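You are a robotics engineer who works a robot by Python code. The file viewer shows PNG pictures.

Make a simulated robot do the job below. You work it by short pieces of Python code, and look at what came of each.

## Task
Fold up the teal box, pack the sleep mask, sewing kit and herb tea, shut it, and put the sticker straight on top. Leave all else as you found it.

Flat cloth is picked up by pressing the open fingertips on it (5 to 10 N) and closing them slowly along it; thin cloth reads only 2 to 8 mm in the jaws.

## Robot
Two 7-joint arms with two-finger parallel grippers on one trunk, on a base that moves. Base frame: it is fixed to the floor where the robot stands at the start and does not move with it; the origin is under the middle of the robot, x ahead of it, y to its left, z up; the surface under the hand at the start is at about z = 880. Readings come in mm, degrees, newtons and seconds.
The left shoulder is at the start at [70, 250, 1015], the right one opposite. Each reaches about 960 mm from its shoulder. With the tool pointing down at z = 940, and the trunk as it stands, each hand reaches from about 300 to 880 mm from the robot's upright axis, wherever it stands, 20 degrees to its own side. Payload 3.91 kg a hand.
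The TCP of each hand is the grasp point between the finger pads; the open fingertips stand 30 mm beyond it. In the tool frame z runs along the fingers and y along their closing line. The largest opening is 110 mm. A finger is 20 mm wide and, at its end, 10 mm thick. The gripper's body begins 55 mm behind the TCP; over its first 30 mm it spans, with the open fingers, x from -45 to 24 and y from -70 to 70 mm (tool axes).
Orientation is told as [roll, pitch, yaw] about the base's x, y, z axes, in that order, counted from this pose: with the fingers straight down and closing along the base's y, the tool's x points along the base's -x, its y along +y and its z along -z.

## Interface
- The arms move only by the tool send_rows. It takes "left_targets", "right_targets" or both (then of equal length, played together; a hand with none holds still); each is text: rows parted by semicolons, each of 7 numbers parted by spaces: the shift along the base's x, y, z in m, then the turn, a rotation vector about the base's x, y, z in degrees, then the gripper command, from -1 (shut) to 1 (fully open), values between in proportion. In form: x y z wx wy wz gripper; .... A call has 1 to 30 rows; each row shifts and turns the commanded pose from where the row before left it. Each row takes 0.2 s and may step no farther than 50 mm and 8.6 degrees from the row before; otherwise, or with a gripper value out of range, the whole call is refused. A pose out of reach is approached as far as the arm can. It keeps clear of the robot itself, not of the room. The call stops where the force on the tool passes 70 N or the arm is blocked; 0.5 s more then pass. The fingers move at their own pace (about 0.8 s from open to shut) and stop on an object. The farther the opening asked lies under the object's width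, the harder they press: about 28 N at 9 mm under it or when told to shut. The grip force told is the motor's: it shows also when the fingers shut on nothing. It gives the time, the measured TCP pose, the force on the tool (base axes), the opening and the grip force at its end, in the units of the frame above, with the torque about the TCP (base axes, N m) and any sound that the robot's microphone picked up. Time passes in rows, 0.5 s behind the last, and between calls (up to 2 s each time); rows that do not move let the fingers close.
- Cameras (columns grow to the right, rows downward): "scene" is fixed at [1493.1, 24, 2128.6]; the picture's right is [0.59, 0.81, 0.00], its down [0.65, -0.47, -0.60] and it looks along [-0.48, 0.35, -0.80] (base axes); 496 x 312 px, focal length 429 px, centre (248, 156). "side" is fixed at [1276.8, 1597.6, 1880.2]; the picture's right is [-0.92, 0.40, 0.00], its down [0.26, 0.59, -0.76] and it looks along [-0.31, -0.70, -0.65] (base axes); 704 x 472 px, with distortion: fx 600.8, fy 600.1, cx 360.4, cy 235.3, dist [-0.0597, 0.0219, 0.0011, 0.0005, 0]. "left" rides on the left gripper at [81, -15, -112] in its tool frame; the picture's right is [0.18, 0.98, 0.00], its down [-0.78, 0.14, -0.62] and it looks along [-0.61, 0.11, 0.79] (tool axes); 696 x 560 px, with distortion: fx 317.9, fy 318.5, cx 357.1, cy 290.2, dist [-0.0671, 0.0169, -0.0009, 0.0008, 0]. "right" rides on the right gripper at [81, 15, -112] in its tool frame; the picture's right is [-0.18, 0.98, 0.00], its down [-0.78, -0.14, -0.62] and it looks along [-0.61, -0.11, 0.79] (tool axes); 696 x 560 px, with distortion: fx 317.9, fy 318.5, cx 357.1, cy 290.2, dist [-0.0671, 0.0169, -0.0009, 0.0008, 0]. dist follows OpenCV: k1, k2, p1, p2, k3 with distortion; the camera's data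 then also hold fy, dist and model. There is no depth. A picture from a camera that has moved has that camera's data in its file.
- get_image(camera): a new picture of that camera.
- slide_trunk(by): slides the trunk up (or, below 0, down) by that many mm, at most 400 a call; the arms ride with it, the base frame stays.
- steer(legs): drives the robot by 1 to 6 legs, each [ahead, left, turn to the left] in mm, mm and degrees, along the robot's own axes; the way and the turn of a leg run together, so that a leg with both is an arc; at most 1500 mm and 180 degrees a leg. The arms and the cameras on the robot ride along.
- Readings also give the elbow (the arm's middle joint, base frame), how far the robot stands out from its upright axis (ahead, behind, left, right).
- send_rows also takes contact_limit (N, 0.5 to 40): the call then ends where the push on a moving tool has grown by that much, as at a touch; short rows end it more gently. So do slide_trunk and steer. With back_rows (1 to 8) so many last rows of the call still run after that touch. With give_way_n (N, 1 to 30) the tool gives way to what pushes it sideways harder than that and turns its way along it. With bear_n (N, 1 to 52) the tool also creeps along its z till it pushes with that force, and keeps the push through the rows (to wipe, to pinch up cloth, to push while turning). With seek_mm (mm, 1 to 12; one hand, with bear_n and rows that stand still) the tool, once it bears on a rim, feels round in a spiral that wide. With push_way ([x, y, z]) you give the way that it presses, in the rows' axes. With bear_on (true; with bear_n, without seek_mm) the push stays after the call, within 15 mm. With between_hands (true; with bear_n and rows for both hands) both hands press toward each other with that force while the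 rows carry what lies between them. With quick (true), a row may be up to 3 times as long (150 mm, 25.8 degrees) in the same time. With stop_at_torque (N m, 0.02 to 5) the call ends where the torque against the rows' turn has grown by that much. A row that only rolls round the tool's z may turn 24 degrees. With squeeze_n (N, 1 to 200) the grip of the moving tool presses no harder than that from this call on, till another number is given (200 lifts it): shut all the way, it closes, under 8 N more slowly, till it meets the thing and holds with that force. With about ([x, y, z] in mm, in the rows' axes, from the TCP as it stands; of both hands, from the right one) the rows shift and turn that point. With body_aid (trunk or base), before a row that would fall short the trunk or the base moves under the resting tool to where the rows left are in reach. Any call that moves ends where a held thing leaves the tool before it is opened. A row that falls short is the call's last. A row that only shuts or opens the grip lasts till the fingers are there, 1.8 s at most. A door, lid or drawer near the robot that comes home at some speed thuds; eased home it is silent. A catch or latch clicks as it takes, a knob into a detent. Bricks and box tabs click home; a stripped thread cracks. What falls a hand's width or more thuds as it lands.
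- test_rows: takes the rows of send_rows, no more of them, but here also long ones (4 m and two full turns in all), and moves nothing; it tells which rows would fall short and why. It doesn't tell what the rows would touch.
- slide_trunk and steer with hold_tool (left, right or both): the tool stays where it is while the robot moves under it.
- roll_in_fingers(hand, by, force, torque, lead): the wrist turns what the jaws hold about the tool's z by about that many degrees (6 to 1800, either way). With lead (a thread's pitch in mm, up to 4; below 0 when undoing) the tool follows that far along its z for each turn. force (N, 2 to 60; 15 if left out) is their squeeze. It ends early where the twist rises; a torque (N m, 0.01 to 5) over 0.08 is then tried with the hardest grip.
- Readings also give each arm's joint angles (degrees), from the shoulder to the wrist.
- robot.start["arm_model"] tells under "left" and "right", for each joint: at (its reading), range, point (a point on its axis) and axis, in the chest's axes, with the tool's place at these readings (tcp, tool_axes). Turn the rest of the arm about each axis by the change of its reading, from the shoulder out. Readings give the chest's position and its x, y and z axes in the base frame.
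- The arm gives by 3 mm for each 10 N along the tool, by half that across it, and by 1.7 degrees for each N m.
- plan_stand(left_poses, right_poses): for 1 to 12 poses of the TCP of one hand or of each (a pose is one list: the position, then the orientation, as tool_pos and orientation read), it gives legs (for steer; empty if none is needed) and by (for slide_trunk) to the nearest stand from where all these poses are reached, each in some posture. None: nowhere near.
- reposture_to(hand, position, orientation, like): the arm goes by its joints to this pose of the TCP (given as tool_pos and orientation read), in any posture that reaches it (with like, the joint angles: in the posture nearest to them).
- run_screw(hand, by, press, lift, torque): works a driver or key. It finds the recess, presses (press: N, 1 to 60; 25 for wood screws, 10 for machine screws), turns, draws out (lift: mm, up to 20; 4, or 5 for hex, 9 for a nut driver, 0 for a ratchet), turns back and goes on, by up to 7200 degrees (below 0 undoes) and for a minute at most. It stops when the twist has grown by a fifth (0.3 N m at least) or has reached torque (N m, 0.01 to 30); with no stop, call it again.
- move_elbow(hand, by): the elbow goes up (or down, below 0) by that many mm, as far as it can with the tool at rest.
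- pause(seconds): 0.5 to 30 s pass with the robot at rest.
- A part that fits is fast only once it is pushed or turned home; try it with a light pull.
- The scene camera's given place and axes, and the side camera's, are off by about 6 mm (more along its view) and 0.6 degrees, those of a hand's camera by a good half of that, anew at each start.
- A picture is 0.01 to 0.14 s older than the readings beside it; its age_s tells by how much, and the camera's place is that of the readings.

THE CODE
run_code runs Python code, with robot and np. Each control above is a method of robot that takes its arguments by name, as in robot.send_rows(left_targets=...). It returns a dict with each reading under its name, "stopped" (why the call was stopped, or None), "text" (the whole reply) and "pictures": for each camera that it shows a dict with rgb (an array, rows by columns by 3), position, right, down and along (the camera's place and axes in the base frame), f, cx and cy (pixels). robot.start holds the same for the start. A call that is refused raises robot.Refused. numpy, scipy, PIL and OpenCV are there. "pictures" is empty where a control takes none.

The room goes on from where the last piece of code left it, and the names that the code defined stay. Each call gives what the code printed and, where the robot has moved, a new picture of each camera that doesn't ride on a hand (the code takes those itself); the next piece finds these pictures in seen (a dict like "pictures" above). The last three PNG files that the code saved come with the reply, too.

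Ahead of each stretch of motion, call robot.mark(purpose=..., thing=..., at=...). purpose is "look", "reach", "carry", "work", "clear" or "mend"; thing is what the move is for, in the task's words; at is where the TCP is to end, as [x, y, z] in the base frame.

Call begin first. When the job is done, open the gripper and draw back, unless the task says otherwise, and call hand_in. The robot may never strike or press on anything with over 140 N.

Request:
begin()

```text
The code runs in /workdir/runs/start0.
t: 0.0
left_tool_pos: [430.3, 544.4, 1062.3]
left_orientation: [-0.2, 0.0, 0.1]
left_wrist_force: [-0.5, 0.3, -0.2]
left_moment: [-0.02, 0.01, -0.02]
left_width: 110.1
left_grip_force: 0.0
left_joint angles: [4.6, 110.4, 14.3, 101.5, 114.3, -103.5, 16.1]
left_elbow: [78.6, 621.8, 1160.2]
right_tool_pos: [569.8, 98.4, 1119.7]
right_orientation: [-0.1, 0.1, 0.0]
right_wrist_force: [-0.2, -0.9, -0.3]
right_moment: [-0.02, -0.03, 0.01]
right_width: 109.9
right_grip_force: 0.1
right_joint angles: [108.9, -2.3, -69.6, 64.3, -80.3, 115.2, -107.8]
right_elbow: [442.9, -213.2, 1151.2]
trunk travel left (down, up): [-450.0, 490.0]
robot x, y, heading: [3.1, 2.7, 0.1]
stands out: [620.0, 290.0, 703.0, 310.0]
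chest position: [2.3, 3.1, 1015.1]
chest axes: [[1.0, 0.0, -0.0033], [0.0, 1.0, -0.0023], [0.0033, 0.0023, 1.0]]
at 0 s; pictures: scene, side
```

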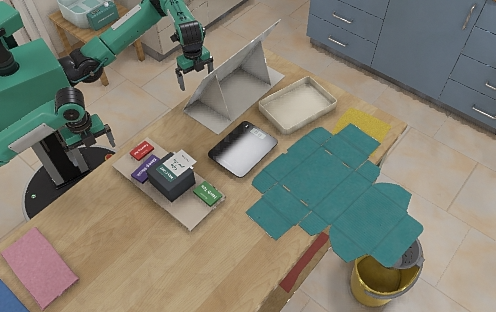

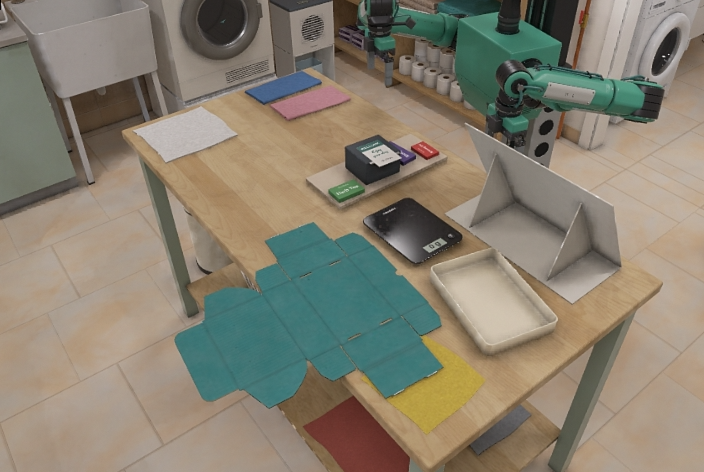

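```python
import numpy as np, cv2
from PIL import Image
print(robot.start.keys())
print(robot.start['arm_model'])
P={}
for c in ['scene','side','left','right']:
    r=robot.get_image(camera=c)
    print(r.keys())
    p=r['pictures'][c]
    P[c]=p
    print({k:v for k,v in p.items() if k!='rgb'})
def save(img,name,s=1,crop=None):
    im=Image.fromarray(img)
    if crop: im=im.crop(crop)
    im=im.resize((int(im.width*s),int(im.height*s)),Image.LANCZOS)
    im.save(name)
save(P['left']['rgb'],'l.png',1.5);save(P['right']['rgb'],'r.png',1.5);save(P['side']['rgb'],'s.png',2)
```

```text
dict_keys(['stopped', 'text', 't', 'left_tool_pos', 'left_orientation', 'left_wrist_force', 'left_moment', 'left_width', 'left_grip_force', 'left_joint angles', 'left_elbow', 'right_tool_pos', 'right_orientation', 'right_wrist_force', 'right_moment', 'right_width', 'right_grip_force', 'right_joint angles', 'right_elbow', 'trunk travel left (down, up)', 'robot x, y, heading', 'stands out', 'chest position', 'chest axes', 'pictures', 'arm_model'])
{'left': {'at': [4.65, 110.36, 14.3, 101.45, 114.27, -103.45, 16.14], 'range': [[-66.0, 170.0], [-23.0, 147.0], [-147.0, 147.0], [2.0, 144.0], [-164.0, 164.0], [-115.0, 115.0], [-172.0, 172.0]], 'point': [[66.7, 172.1, 0.9], [66.7, 247.7, 1.1], [63.1, 360.1, 43.0], [73.8, 620.7, 146.8], [187.5, 606.6, 183.0], [422.2, 538.5, 242.6], [422.5, 538.7, 187.6]], 'axis': [[0.0, -1.0, -0.0023], [0.9964, -0.0002, 0.0843], [0.0293, -0.9368, -0.3487], [0.3228, 0.3391, -0.8837], [-0.933, 0.2709, -0.2368], [-0.2777, -0.9606, -0.0048], [-0.0055, -0.0035, 1.0]], 'slides': [False, False, False, False, False, False, False], 'tcp': [423.3, 539.1, 52.6], 'tool_axes': [[-1.0, -0.0003, -0.0055], [-0.0003, 1.0, 0.0035], [0.0055, 0.0035, -1.0]]}, 'right': {'at': [108.92, -2.28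, -69.59, 64.33, -80.29, 115.15, -107.78], 'range': [[-66.0, 170.0], [-23.0, 147.0], [-147.0, 147.0], [2.0, 144.0], [-164.0, 164.0], [-115.0, 115.0], [-172.0, 172.0]], 'point': [[66.7, -176.7, 0.2], [66.7, -252.3, 0.0], [180.0, -247.6, 39.2], [441.3, -217.9, 137.2], [492.1, -123.4, 191.2], [561.1, 93.0, 299.3], [561.4, 93.2, 244.3]], 'axis': [[0.0, -1.0, -0.0023], [0.3273, 0.0021, -0.9449], [0.9442, 0.0391, 0.3271], [-0.2936, -0.3504, 0.8894], [0.2743, 0.8604, 0.4295], [-0.9522, 0.3056, -0.0042], [0.0055, 0.0034, -1.0]], 'slides': [False, False, False, False, False, False, False], 'tcp': [562.2, 93.7, 109.3], 'tool_axes': [[-1.0, 0.0002, -0.0055], [0.0001, 1.0, 0.0034], [0.0055, 0.0034, -1.0]]}}
dict_keys(['stopped', 'text', 'taken', 'pictures'])
{'position': array([1493.1,   24. , 2128.6]), 'right': array([0.5896, 0.8077, 0.    ]), 'down': array([ 0.6463, -0.4718, -0.5998]), 'along': array([-0.4845,  0.3537, -0.8001]), 'f': 428.6, 'cx': 248.0, 'cy': 156.0, 'age_s': 0.066}
dict_keys(['stopped', 'text', 'taken', 'pictures'])
{'position': array([1276.8, 1597.6, 1880.2]), 'right': array([-0.9157,  0.4019,  0.    ]), 'down': array([ 0.261 ,  0.5947, -0.7604]), 'along': array([-0.3056, -0.6963, -0.6495]), 'f': 600.8, 'cx': 360.4, 'cy': 235.3, 'fy': 600.1, 'dist': array([-0.0597,  0.0219,  0.0011,  0.0005,  0.    ]), 'model': 'radial', 'age_s': 0.069}
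dict_keys(['stopped', 'text', 'taken', 'pictures'])
{'position': array([ 348.4,  528.2, 1174.2]), 'right': array([-1.782e-01,  9.839e-01,  2.000e-04]), 'down': array([0.7767, 0.1405, 0.6139]), 'along': array([ 0.6041,  0.1096, -0.7894]), 'f': 317.9, 'cx': 357.1, 'cy': 290.2, 'fy': 318.5, 'dist': array([-0.0671,  0.0169, -0.0009,  0.0008,  0.    ]), 'model': 'radial', 'age_s': 0.015}
dict_keys(['stopped', 'text', 'taken', 'pictures'])
{'position': array([ 488. ,  112.6, 1230.9]), 'right': array([ 0.1787,  0.9839, -0.0011]), 'down': array([ 0.7761, -0.1402,  0.6148]), 'along': array([ 0.6048, -0.1107, -0.7886]), 'f': 317.9, 'cx': 357.1, 'cy': 290.2, 'fy': 318.5, 'dist': array([-0.0671,  0.0169, -0.0009,  0.0008,  0.    ]), 'model': 'radial', 'age_s': 0.024}
at 0 s; pictures: l.png, r.png, s.png
```

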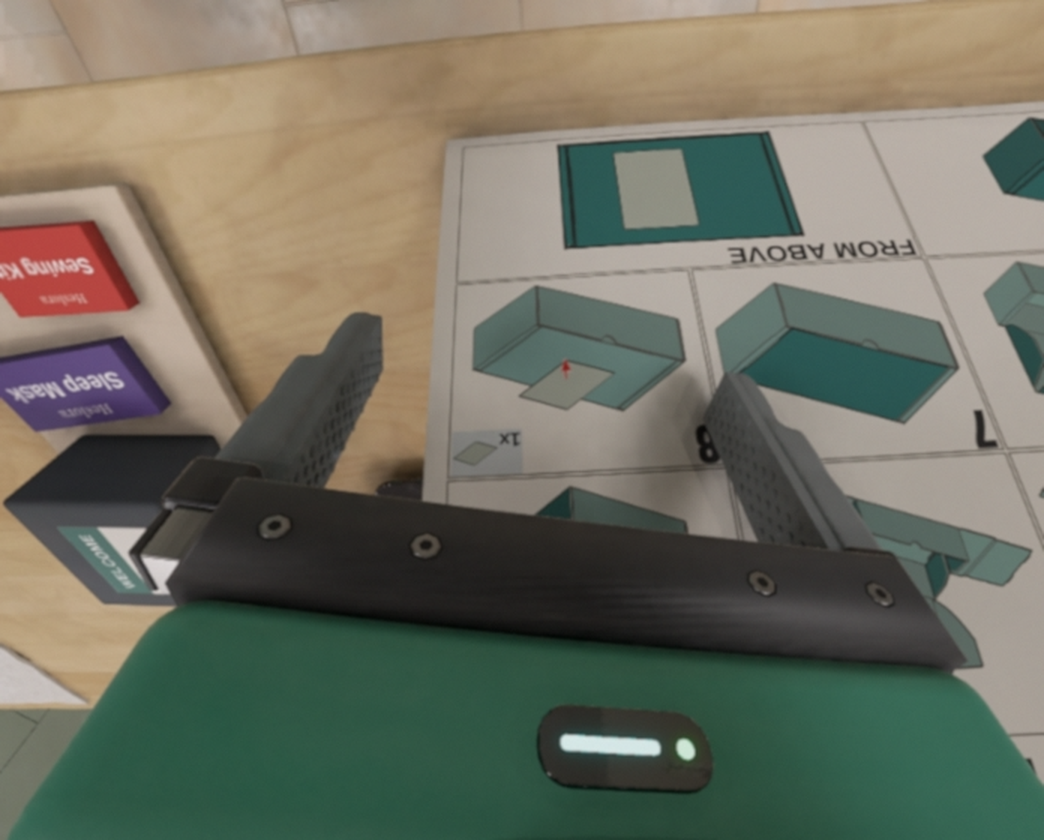

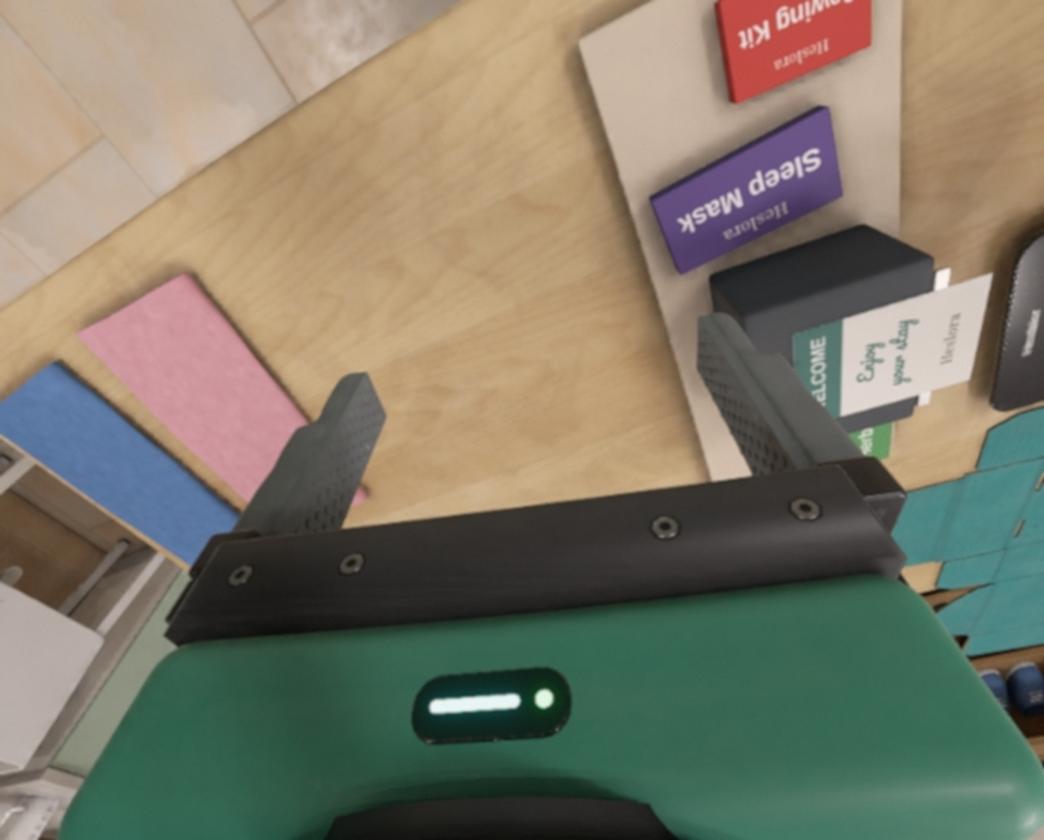

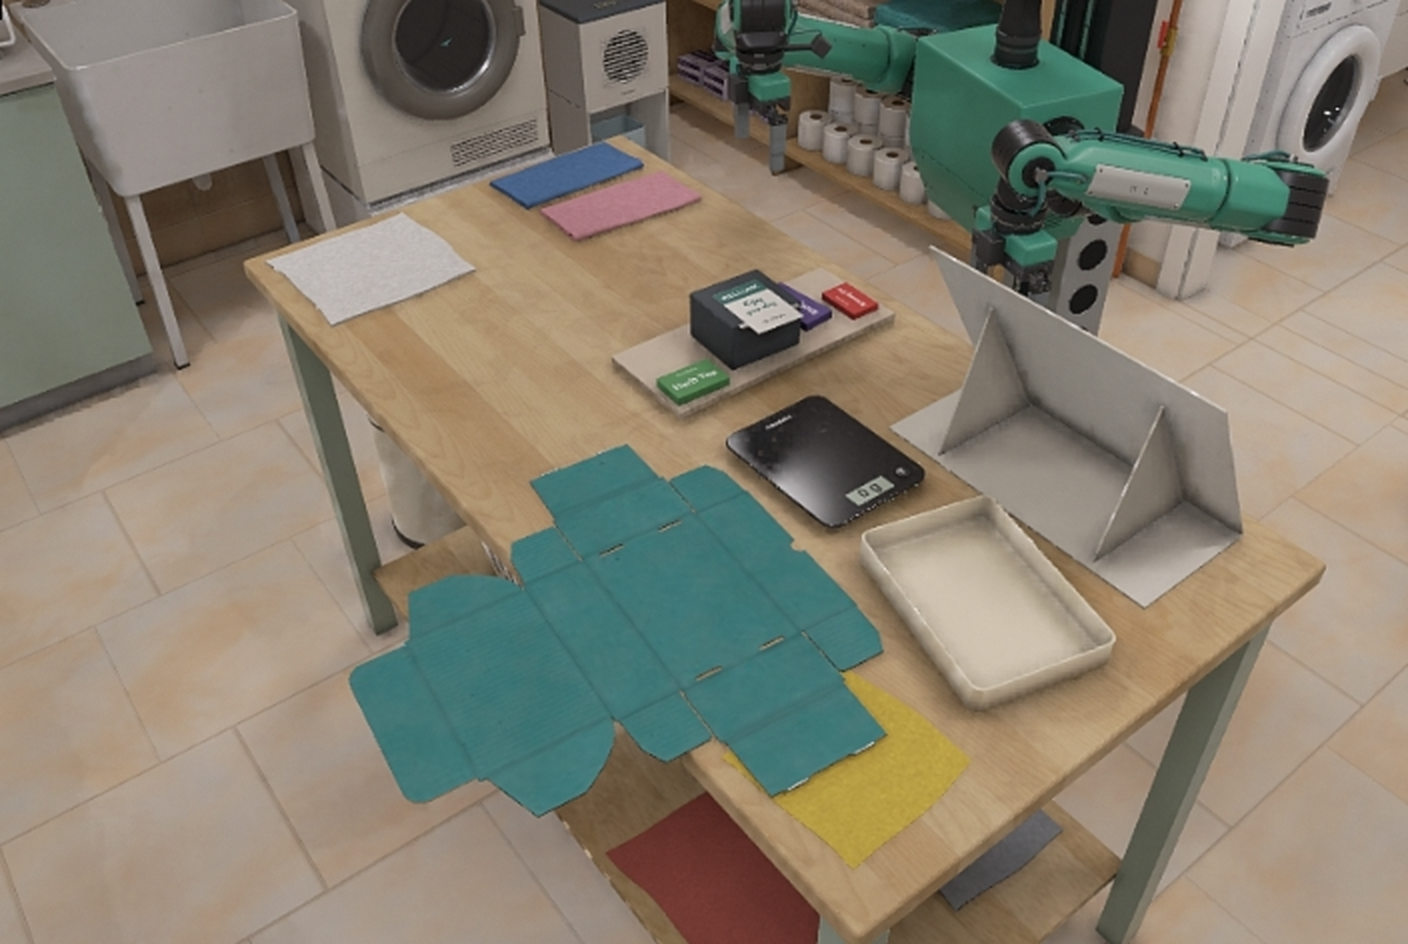

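```python
def cam(p):
    R=np.array([p['right'],p['down'],p['along']],float)
    K=np.array([[p['f'],0,p['cx']],[0,p.get('fy',p['f']),p['cy']],[0,0,1.]])
    d=np.array(p.get('dist',np.zeros(5)),float)
    return R,np.array(p['position'],float),K,d
def proj(p,X):
    R,t,K,d=cam(p); X=np.asarray(X,float); sh=X.shape[:-1]
    Y=(X.reshape(-1,3)-t)@R.T
    x=Y[:,0]/Y[:,2];y=Y[:,1]/Y[:,2];r2=x*x+y*y
    k=1+d[0]*r2+d[1]*r2**2+d[4]*r2**3
    xd=x*k+2*d[2]*x*y+d[3]*(r2+2*x*x); yd=y*k+d[2]*(r2+2*y*y)+2*d[3]*x*y
    u=np.stack([K[0,0]*xd+K[0,2],K[1,1]*yd+K[1,2]],1)
    u[(Y[:,2]<=1)|(r2>3.5)]=-1000
    return u.reshape(sh+(2,))
def ray(p,uv):
    R,t,K,d=cam(p)
    n=cv2.undistortPointsIter(np.array(uv,float).reshape(-1,1,2),K,d,None,None,(3,100,1e-9)).reshape(-1,2)
    v=np.c_[n,np.ones(len(n))]@R
    return t,v/np.linalg.norm(v,axis=1)[:,None]
def onz(p,uv,z):
    t,v=ray(p,uv); return t+v*((z-t[2])/v[:,2])[:,None]
def tri(obs):
    A=np.zeros((3,3));b=np.zeros(3);L=[]
    for p,uv in obs:
        t,v=ray(p,[uv]);v=v[0];M=np.eye(3)-np.outer(v,v);A+=M;b+=M@t;L.append((t,M))
    X=np.linalg.solve(A,b)
    return X,[round(float(np.linalg.norm(M@(X-t))),1) for t,M in L]
def top(p,z,x0,x1,y0,y1,s=2,grid=50):
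    # picture: up = +x, left = +y
    H=int((x1-x0)*s);W=int((y1-y0)*s)
    xs=x1-(np.arange(H)+.5)/s; ys=y1-(np.arange(W)+.5)/s
    X=np.stack(list(np.meshgrid(xs,ys,indexing='ij'))+[np.full((H,W),z)],-1)
    u=proj(p,X).astype(np.float32)
    im=cv2.remap(p['rgb'],u[...,0],u[...,1],cv2.INTER_CUBIC)
    if grid:
        for x in np.arange(np.ceil(x0/grid)*grid,x1,grid):
            r=int((x1-x)*s); cv2.line(im,(0,r),(12,r),(255,0,0),1); cv2.putText(im,str(int(x)),(14,r+4),0,.4,(255,0,0),1)
            for y in np.arange(np.ceil(y0/grid)*grid,y1,grid):
                cv2.drawMarker(im,(int((y1-y)*s),r),(255,0,0),0,5,1)
        for y in np.arange(np.ceil(y0/grid)*grid,y1,grid):
            c=int((y1-y)*s); cv2.putText(im,str(int(y)),(c-12,12),0,.4,(255,0,0),1)
    return im
save(top(P['side'],880,250,1400,-100,1000,1.1),'a.png')
save(top(P['scene'],880,250,1400,-100,1000,1.1),'b.png')
save(P['scene']['rgb'],'c.png',3)
```

```text
at 0 s; pictures: a.png, b.png, c.png
```

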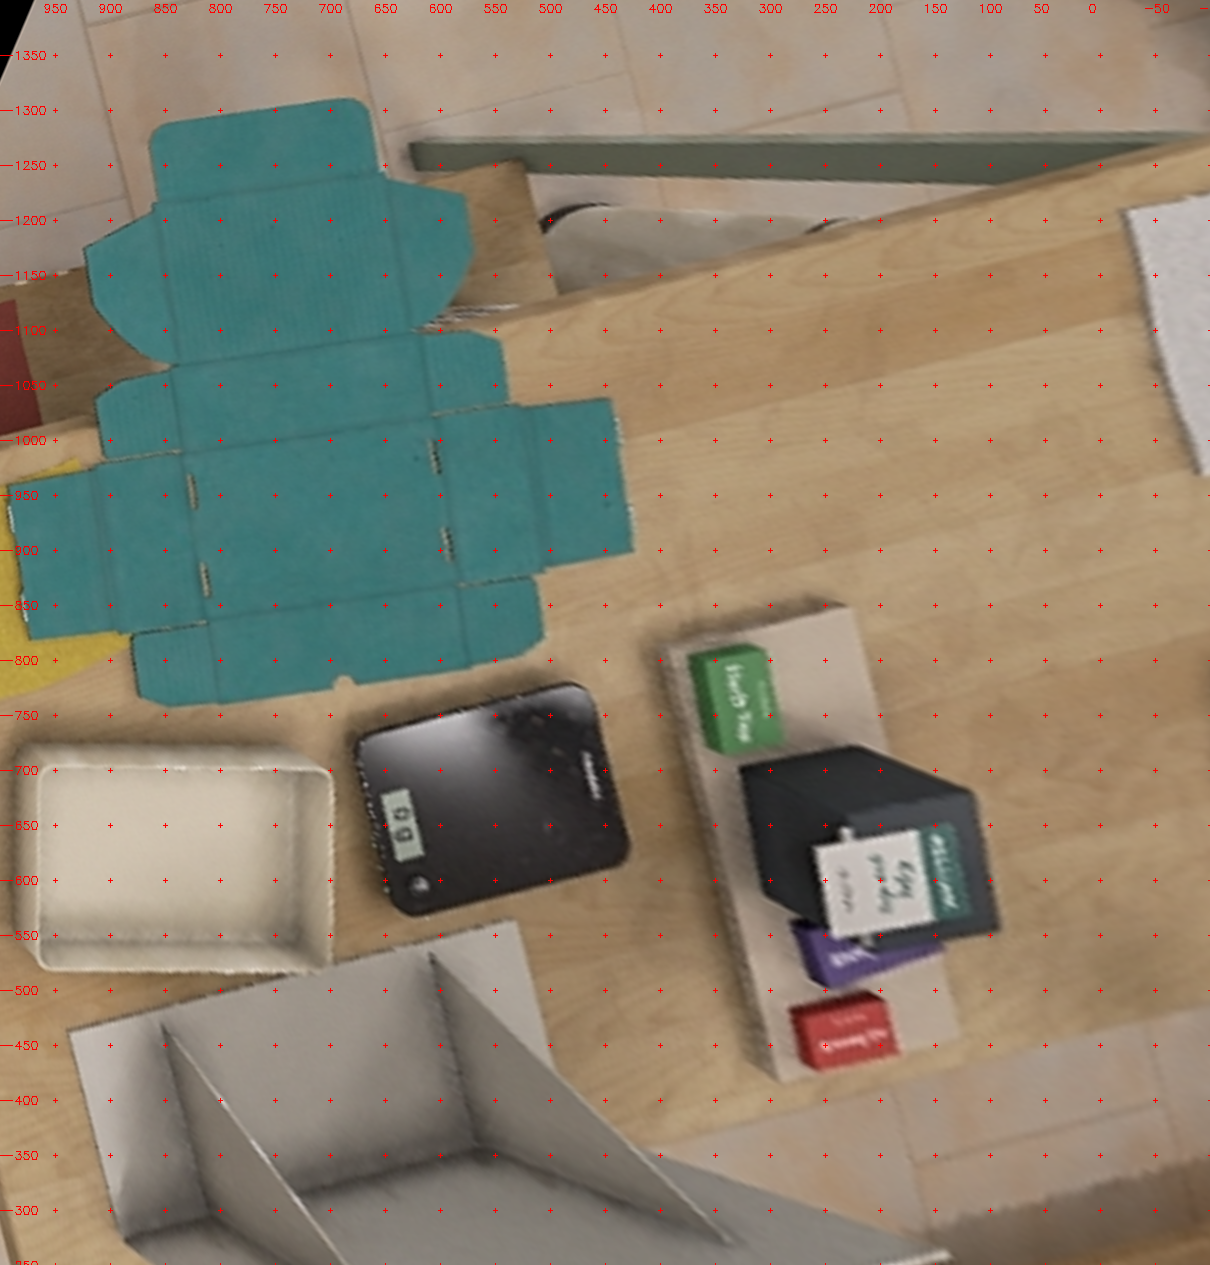

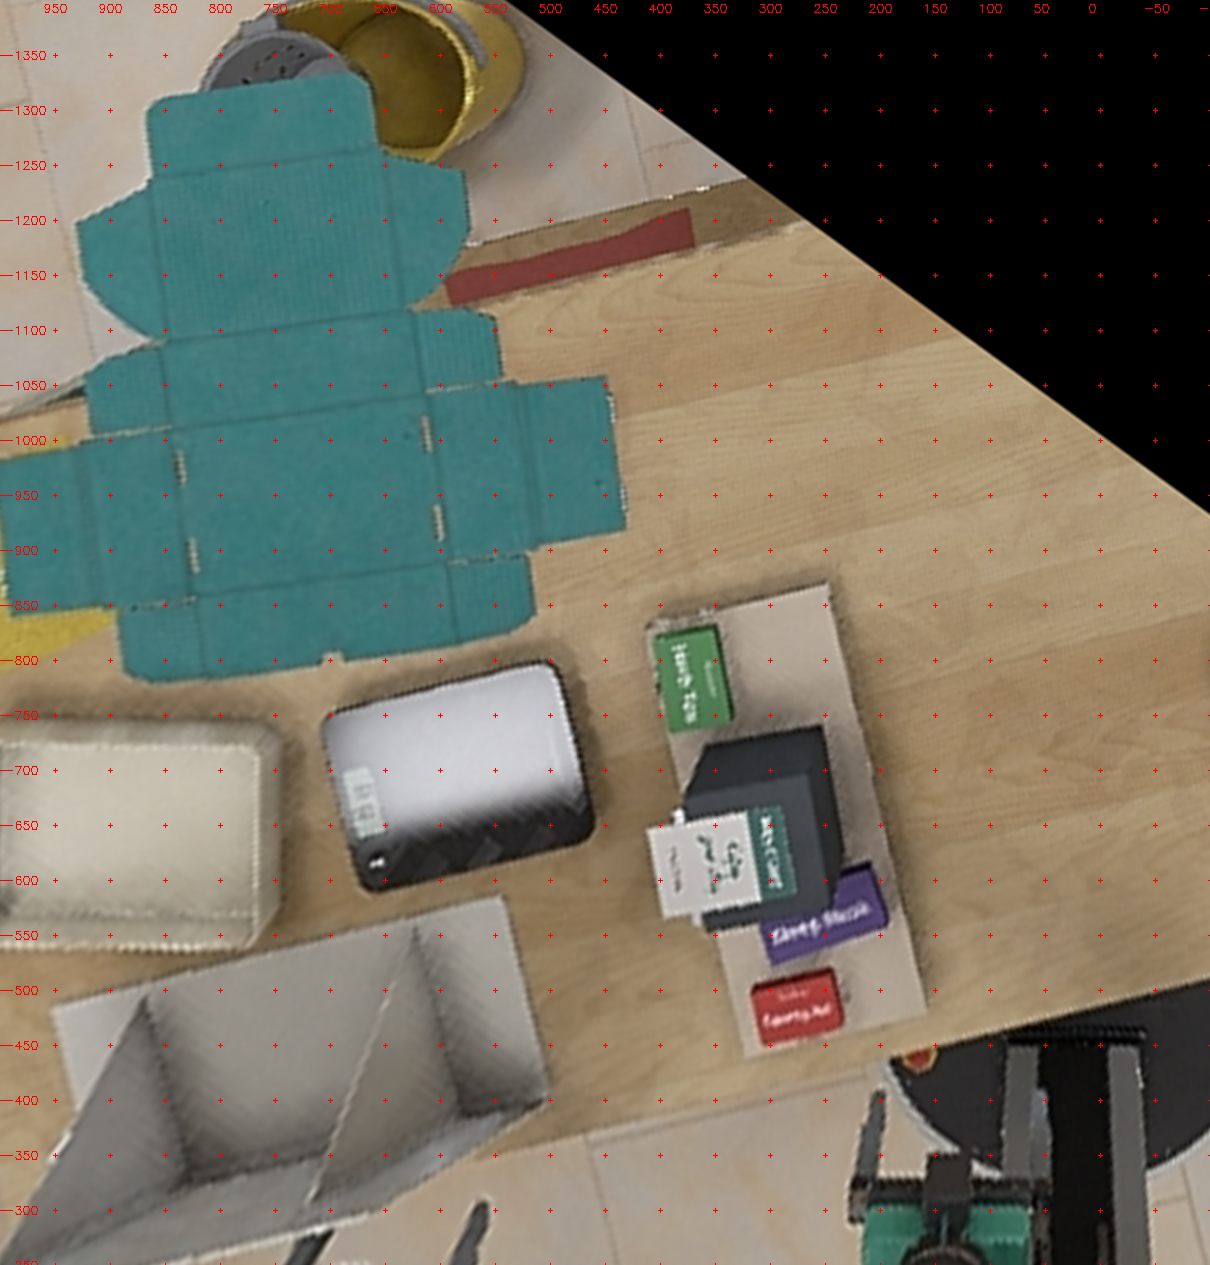

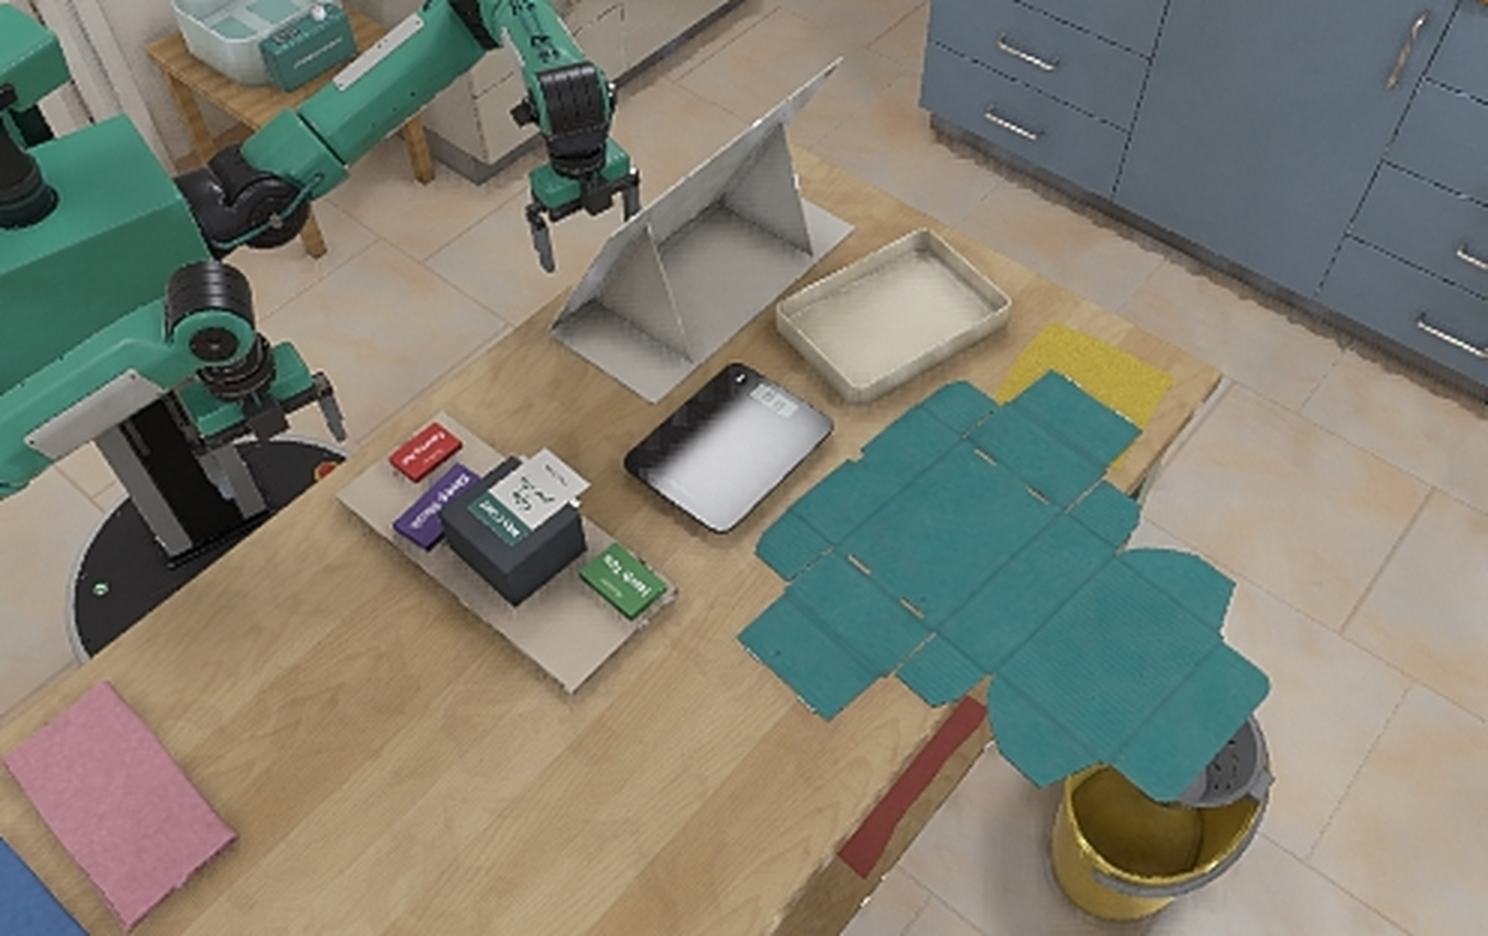

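```python
S=P['side'];C=P['scene']
def T(s2,c3): 
    X,e=tri([(S,np.array(s2)/2-.25),(C,np.array(c3)/3-1/3)]); return X.round(0),e
print('stand top left',T((1227,412),(841,59)))
print('stand top right',T((931,246),(640,218)))
print('stand base back right',T((891,428),(655,402)))
print('stand base back left',T((1145,606),(853,228)))
print('blank corner',T((627,445),(738,636)),T((532,482),(828,720)),T((886,735),(1052,371)),T((775,796),(1141,431)))
print('lid',T((540,816),(1235,581)))
print('table corner',T((868,935),(1219,374)))
save(top(S,0,-1200,2400,-1800,2400,.3,200),'a.png')
save(top(C,0,-1200,2400,-1800,2400,.3,200),'b.png')
save(top(S,880,-400,1800,-1200,1400,.5,100),'c.png')
```

```text
stand top left (array([ 441.,  938., 1148.]), [7.5, 7.5])
stand top right (array([ 557.,  562., 1166.]), [5.2, 5.2])
stand base back right (array([577., 546., 885.]), [9.1, 9.1])
stand base back left (array([480., 947., 890.]), [9.4, 9.4])
blank corner (array([909., 434., 882.]), [9.5, 9.5]) (array([1046.,  452.,  879.]), [10.6, 10.6]) (array([836., 983., 890.]), [10.9, 10.9]) (array([ 970., 1003.,  889.]), [12.0, 12.0])
lid (array([1184.,  930.,  885.]), [11.8, 11.8])
table corner (array([ 957., 1162.,  880.]), [14.5, 14.5])
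at 0 s; pictures: a.png, b.png, c.png
```

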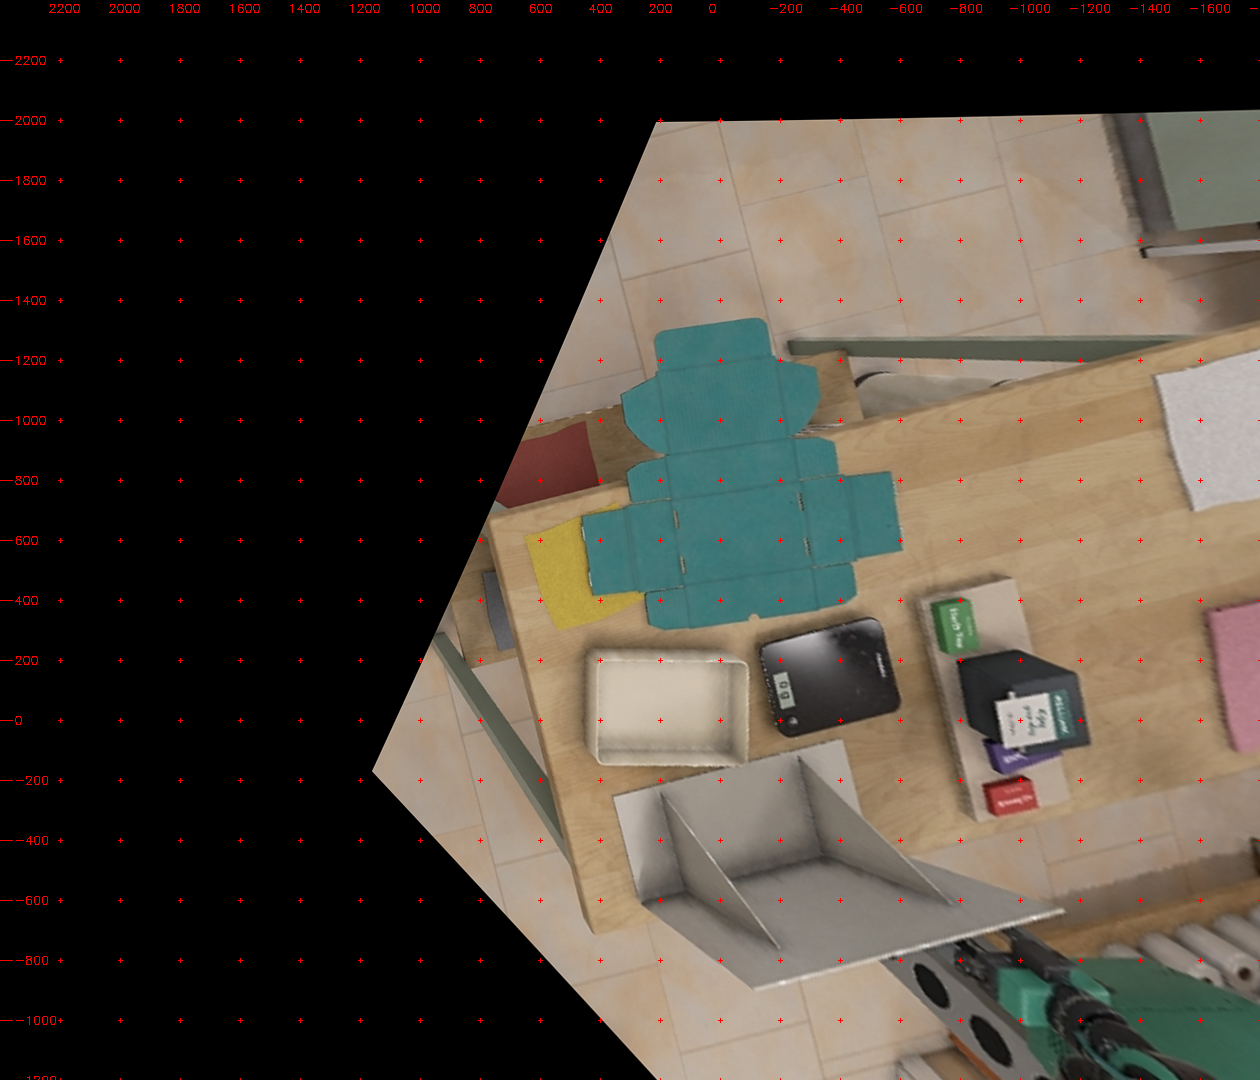

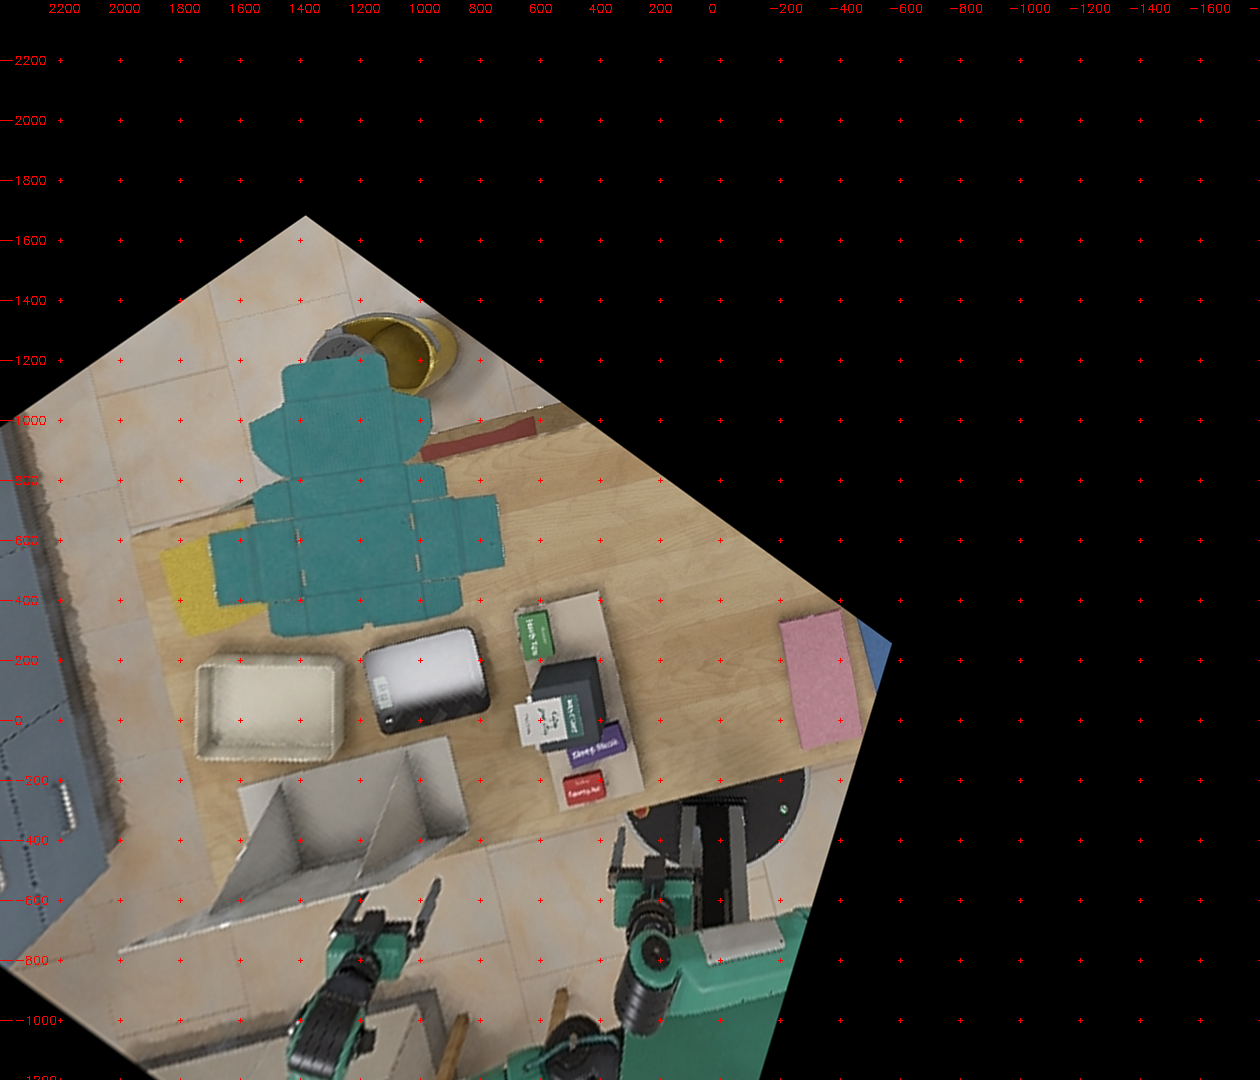

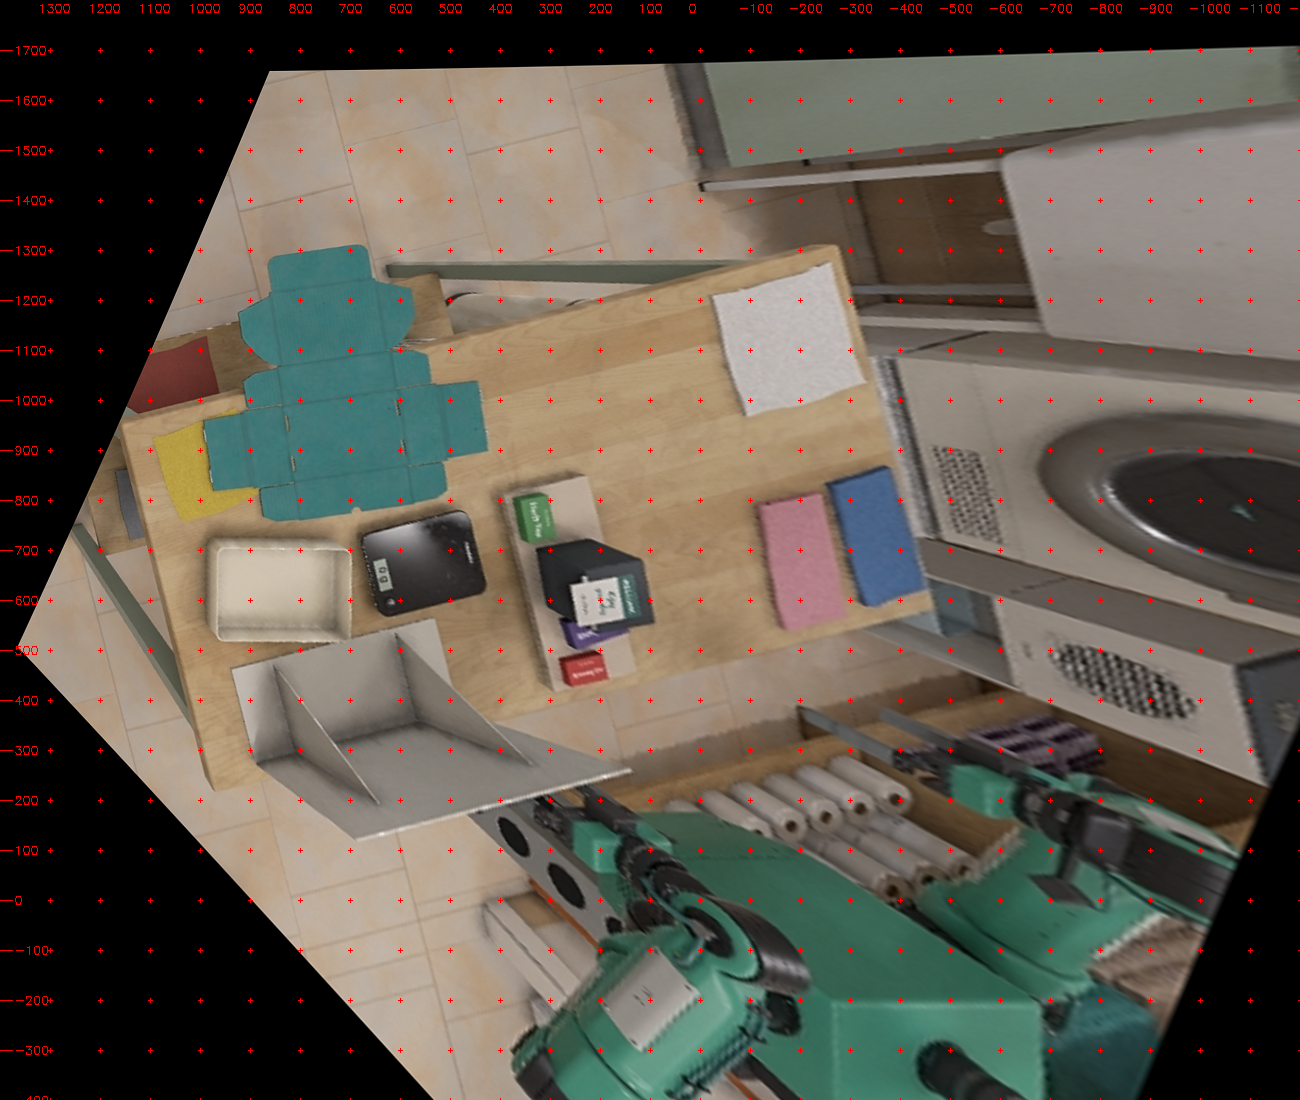

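```python
from scipy.spatial.transform import Rotation as Rot, Slerp
R0=np.diag([-1.,1,-1])
def o2R(o): return Rot.from_euler('xyz',o,degrees=True).as_matrix()@R0
def R2o(R): return Rot.from_matrix(R@R0).as_euler('xyz',degrees=True)
def rz(a): return Rot.from_euler('z',a,degrees=True).as_matrix()
def rx(a): return Rot.from_euler('x',a,degrees=True).as_matrix()
def ry(a): return Rot.from_euler('y',a,degrees=True).as_matrix()
def rax(ax,a): ax=np.array(ax,float); return Rot.from_rotvec(ax/np.linalg.norm(ax)*np.radians(a)).as_matrix()
A=lambda *a: np.array(a,float)
ST=dict(robot.start); GR={'left':1.,'right':1.}; LOG=[]
def upd(r):
    for k,v in r.items():
        if k not in('pictures',): ST[k]=v
    LOG.append({k:v for k,v in r.items() if k!='pictures'})
    return r
def pose(h): return np.array(ST[h+'_tool_pos'],float),o2R(ST[h+'_orientation'])
def g4w(w): return float(np.clip(w/55.-1,-1,1))
def path(start,wps,vmm=40,vdeg=7.5,n=None):
    """start=(p,R,g); wps list of (p,R,g) (None keeps) -> list of poses, evenly timed"""
    pts=[start]
    for w in wps:
        q=pts[-1]; w=list(w)+[None]*(3-len(w))
        pts.append((q[0] if w[0] is None else np.array(w[0],float), q[1] if w[1] is None else w[1], q[2] if w[2] is None else w[2]))
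    d=[max(np.linalg.norm(b[0]-a[0])/vmm,np.degrees(Rot.from_matrix(b[1]@a[1].T).magnitude())/vdeg,1e-3) for a,b in zip(pts,pts[1:])]
    s=np.r_[0,np.cumsum(d)]
    N=max(1,int(np.ceil(s[-1]))) if n is None else n
    out=[]
    for u in np.linspace(0,s[-1],N+1)[1:]:
        i=min(np.searchsorted(s,u-1e-9)-1,len(d)-1); i=max(i,0); f=(u-s[i])/d[i]; a,b=pts[i],pts[i+1]
        rv=Rot.from_matrix(b[1]@a[1].T).as_rotvec()
        out.append((a[0]+f*(b[0]-a[0]),Rot.from_rotvec(rv*f).as_matrix()@a[1],a[2]+f*(b[2]-a[2])))
    return out
def rows(start,ps):
    o=[];q=start
    for p in ps:
        d=(p[0]-q[0])/1000; w=np.degrees(Rot.from_matrix(p[1]@q[1].T).as_rotvec())
        o.append('%.5f %.5f %.5f %.3f %.3f %.3f %.4f'%(*d,*w,p[2])); q=p
    return o
def cur(h): return (*pose(h),GR[h])
def brief(r=None,hs=('left','right')):
    r=r or ST
    print('t',r['t'],'stopped:',r.get('stopped'))
    for h in hs: print(' ',h,r[h+'_tool_pos'],r[h+'_orientation'],'F',r[h+'_wrist_force'],'M',r[h+'_moment'],'w',r[h+'_width'],r[h+'_grip_force'],'elb',r[h+'_elbow'],'q',r[h+'_joint angles'])
    known=('left_','right_','t:','trunk travel','robot x','stands out','chest ')
    for l in r['text'].split('\n'):
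        if l.strip() and not l.startswith(known): print('  >',l)
def plan(L=None,R=None,vmm=40,vdeg=7.5):
    W={h:w for h,w in(('left',L),('right',R)) if w is not None}
    n=max(len(path(cur(h),w,vmm,vdeg)) for h,w in W.items())
    return {h:path(cur(h),w,vmm,vdeg,n) for h,w in W.items()}
def run(ps,test=False,quiet=False,**kw):
    rw={h:rows(cur(h),p) for h,p in ps.items()}
    n=len(next(iter(rw.values())))
    if test:
        if n>30:
            k=int(np.ceil(n/30)); rw={h:rows(cur(h),p[::-1][::k][::-1]) for h,p in ps.items()}
        r=robot.test_rows(**{h+'_targets':';'.join(v) for h,v in rw.items()}); print(n,'rows;',r['text']); return r
    for i in range(0,n,30):
        r=upd(robot.send_rows(**{h+'_targets':';'.join(v[i:i+30]) for h,v in rw.items()},**kw))
        for h in ps: GR[h]=ps[h][min(i+29,n-1)][2]
        if r['stopped']: break
    if not quiet: brief(r)
    return r
def go(L=None,R=None,vmm=40,vdeg=7.5,test=False,**kw): return run(plan(L,R,vmm,vdeg),test,**kw)
def pic(c): 
    p=robot.get_image(camera=c)['pictures'][c]; P[c]=p; return p
def show(c,name=None,s=1.5,rot=True):
    p=pic(c); im=p['rgb']
    if c in('left','right') and rot: im=np.ascontiguousarray(im[::-1,::-1])
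    save(im,name or c+'.png',s); return p
Rl=rz(22)@ry(-38)@R0
go(L=[(A(370,560,1110),rz(8)@ry(-12)@R0),(A(300,660,1170),Rl)],test=True)
print(onz(S,[(185,101),(273,80),(300,85),(90,185),(0,215),(75,190),(120,165)],0).round())
```

```text
6 rows; every row is in reach
[[  904. -2137.    -0.]
 [  279. -2192.     0.]
 [  133. -2042.     0.]
 [ 1565. -1393.     0.]
 [ 2019. -1310.     0.]
 [ 1644. -1378.     0.]
 [ 1391. -1527.     0.]]
at 0 s; pictures: scene, side
```

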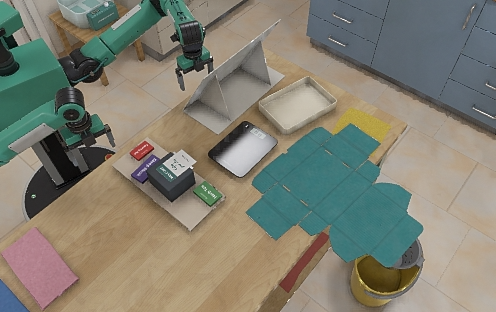

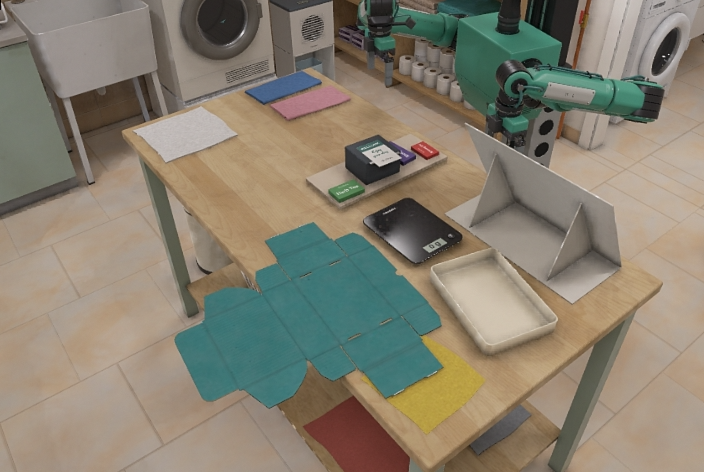

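```python
HC={'left':(A(81,-15,-112),np.array([[0.1785,0.9839,0],[-0.7765,0.1405,-0.6142],[-0.6044,0.1099,0.789]])),
    'right':(A(81,15,-112),np.array([[-0.1785,0.9839,0],[-0.7765,-0.1405,-0.6142],[-0.6044,-0.1099,0.789]]))}
def vcam(h,p,R):
    t,M=HC[h]; W=M@R.T
    d=dict(P[h]); d.update(position=p+R@t,right=W[0],down=W[1],along=W[2]); return d
sheet=np.array([(400,505,885),(300,905,885),(445,945,1157),(550,550,1157)],float)
for p,yaw,pit in [((300,660,1170),22,-38),((290,640,1170),15,-45),((280,660,1150),10,-50),((310,670,1190),10,-40),((280,620,1190),15,-42)]:
    print(p,yaw,pit,proj(vcam('left',A(*p),rz(yaw)@ry(pit)@R0),sheet).round().tolist())
```

```text
(300, 660, 1170) 22 -38 [[156.0, -104.0], [584.0, 80.0], [495.0, 345.0], [137.0, 291.0]]
(290, 640, 1170) 15 -45 [[190.0, -98.0], [650.0, 35.0], [534.0, 326.0], [197.0, 279.0]]
(280, 660, 1150) 10 -50 [[164.0, -96.0], [687.0, 1.0], [541.0, 327.0], [202.0, 280.0]]
(310, 670, 1190) 10 -40 [[177.0, -93.0], [655.0, -9.0], [555.0, 321.0], [188.0, 276.0]]
(280, 620, 1190) 15 -42 [[228.0, -59.0], [633.0, 54.0], [537.0, 322.0], [218.0, 277.0]]
at 0 s; pictures: none, as the robot has not moved
```

```python
for p,yaw,pit in [((230,660,1150),8,-38),((220,640,1130),10,-42),((200,640,1170),12,-36),((240,600,1200),15,-32),((220,660,1100),8,-45)]:
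    Rr=rz(yaw)@ry(pit)@R0
    print(p,yaw,pit,proj(vcam('left',A(*p),Rr),sheet).round().tolist())
    go(L=[(A(*p),Rr)],test=True)
```

```text
(230, 660, 1150) 8 -38 [[203.0, 58.0], [582.0, 104.0], [519.0, 365.0], [209.0, 330.0]]
7 rows; every row is in reach
(220, 640, 1130) 10 -42 [[210.0, 58.0], [591.0, 118.0], [515.0, 366.0], [217.0, 330.0]]
7 rows; every row is in reach
(200, 640, 1170) 12 -36 [[217.0, 73.0], [548.0, 132.0], [495.0, 358.0], [210.0, 325.0]]
7 rows; every row is in reach
(240, 600, 1200) 15 -32 [[253.0, 55.0], [570.0, 130.0], [520.0, 353.0], [229.0, 316.0]]
7 rows; every row is in reach
(220, 660, 1100) 8 -45 [[188.0, 66.0], [598.0, 120.0], [511.0, 378.0], [210.0, 339.0]]
7 rows; every row is in reach
at 0 s; pictures: scene, side
```

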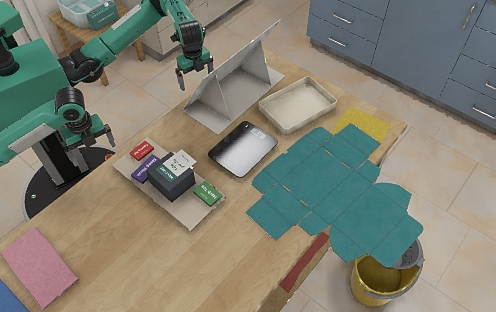

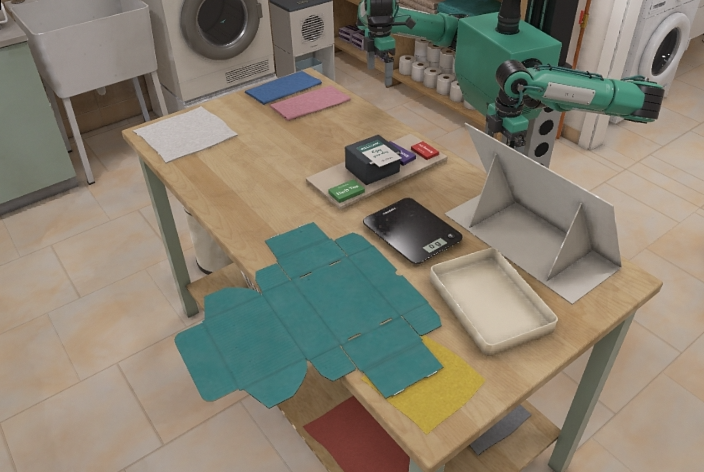

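```python
P0=dict(P)
robot.mark(purpose='look',thing='folding instructions for the teal box',at=[230,650,1160])
go(L=[(A(370,560,1090),rz(2)@ry(-10)@R0),(A(230,650,1160),rz(9)@ry(-42)@R0)])
psheet=show('left','l.png',2)
```

```text
t 2.4 stopped: None
  left [228.9, 648.5, 1158.8] [-0.2, -41.8, 9.1] F [-0.4, 0.2, 0.1] M [-0.01, -0.01, 0.03] w 110.1 0.1 elb [-168.3, 569.3, 1055.7] q [84.5, 128.8, -39.7, 110.2, 113.1, -89.0, 0.7]
  right [570.8, 98.7, 1119.4] [-0.1, 0.2, 0.0] F [0.6, -0.1, 0.2] M [0.05, 0.03, -0.03] w 109.9 0.1 elb [442.9, -213.2, 1151.2] q [108.8, -2.3, -69.7, 64.1, -80.3, 115.2, -108.1]
  > left joints allow a turn about the tool's z of: [180.0, -180.0]
at 2 s; pictures: scene, side, l.png
```

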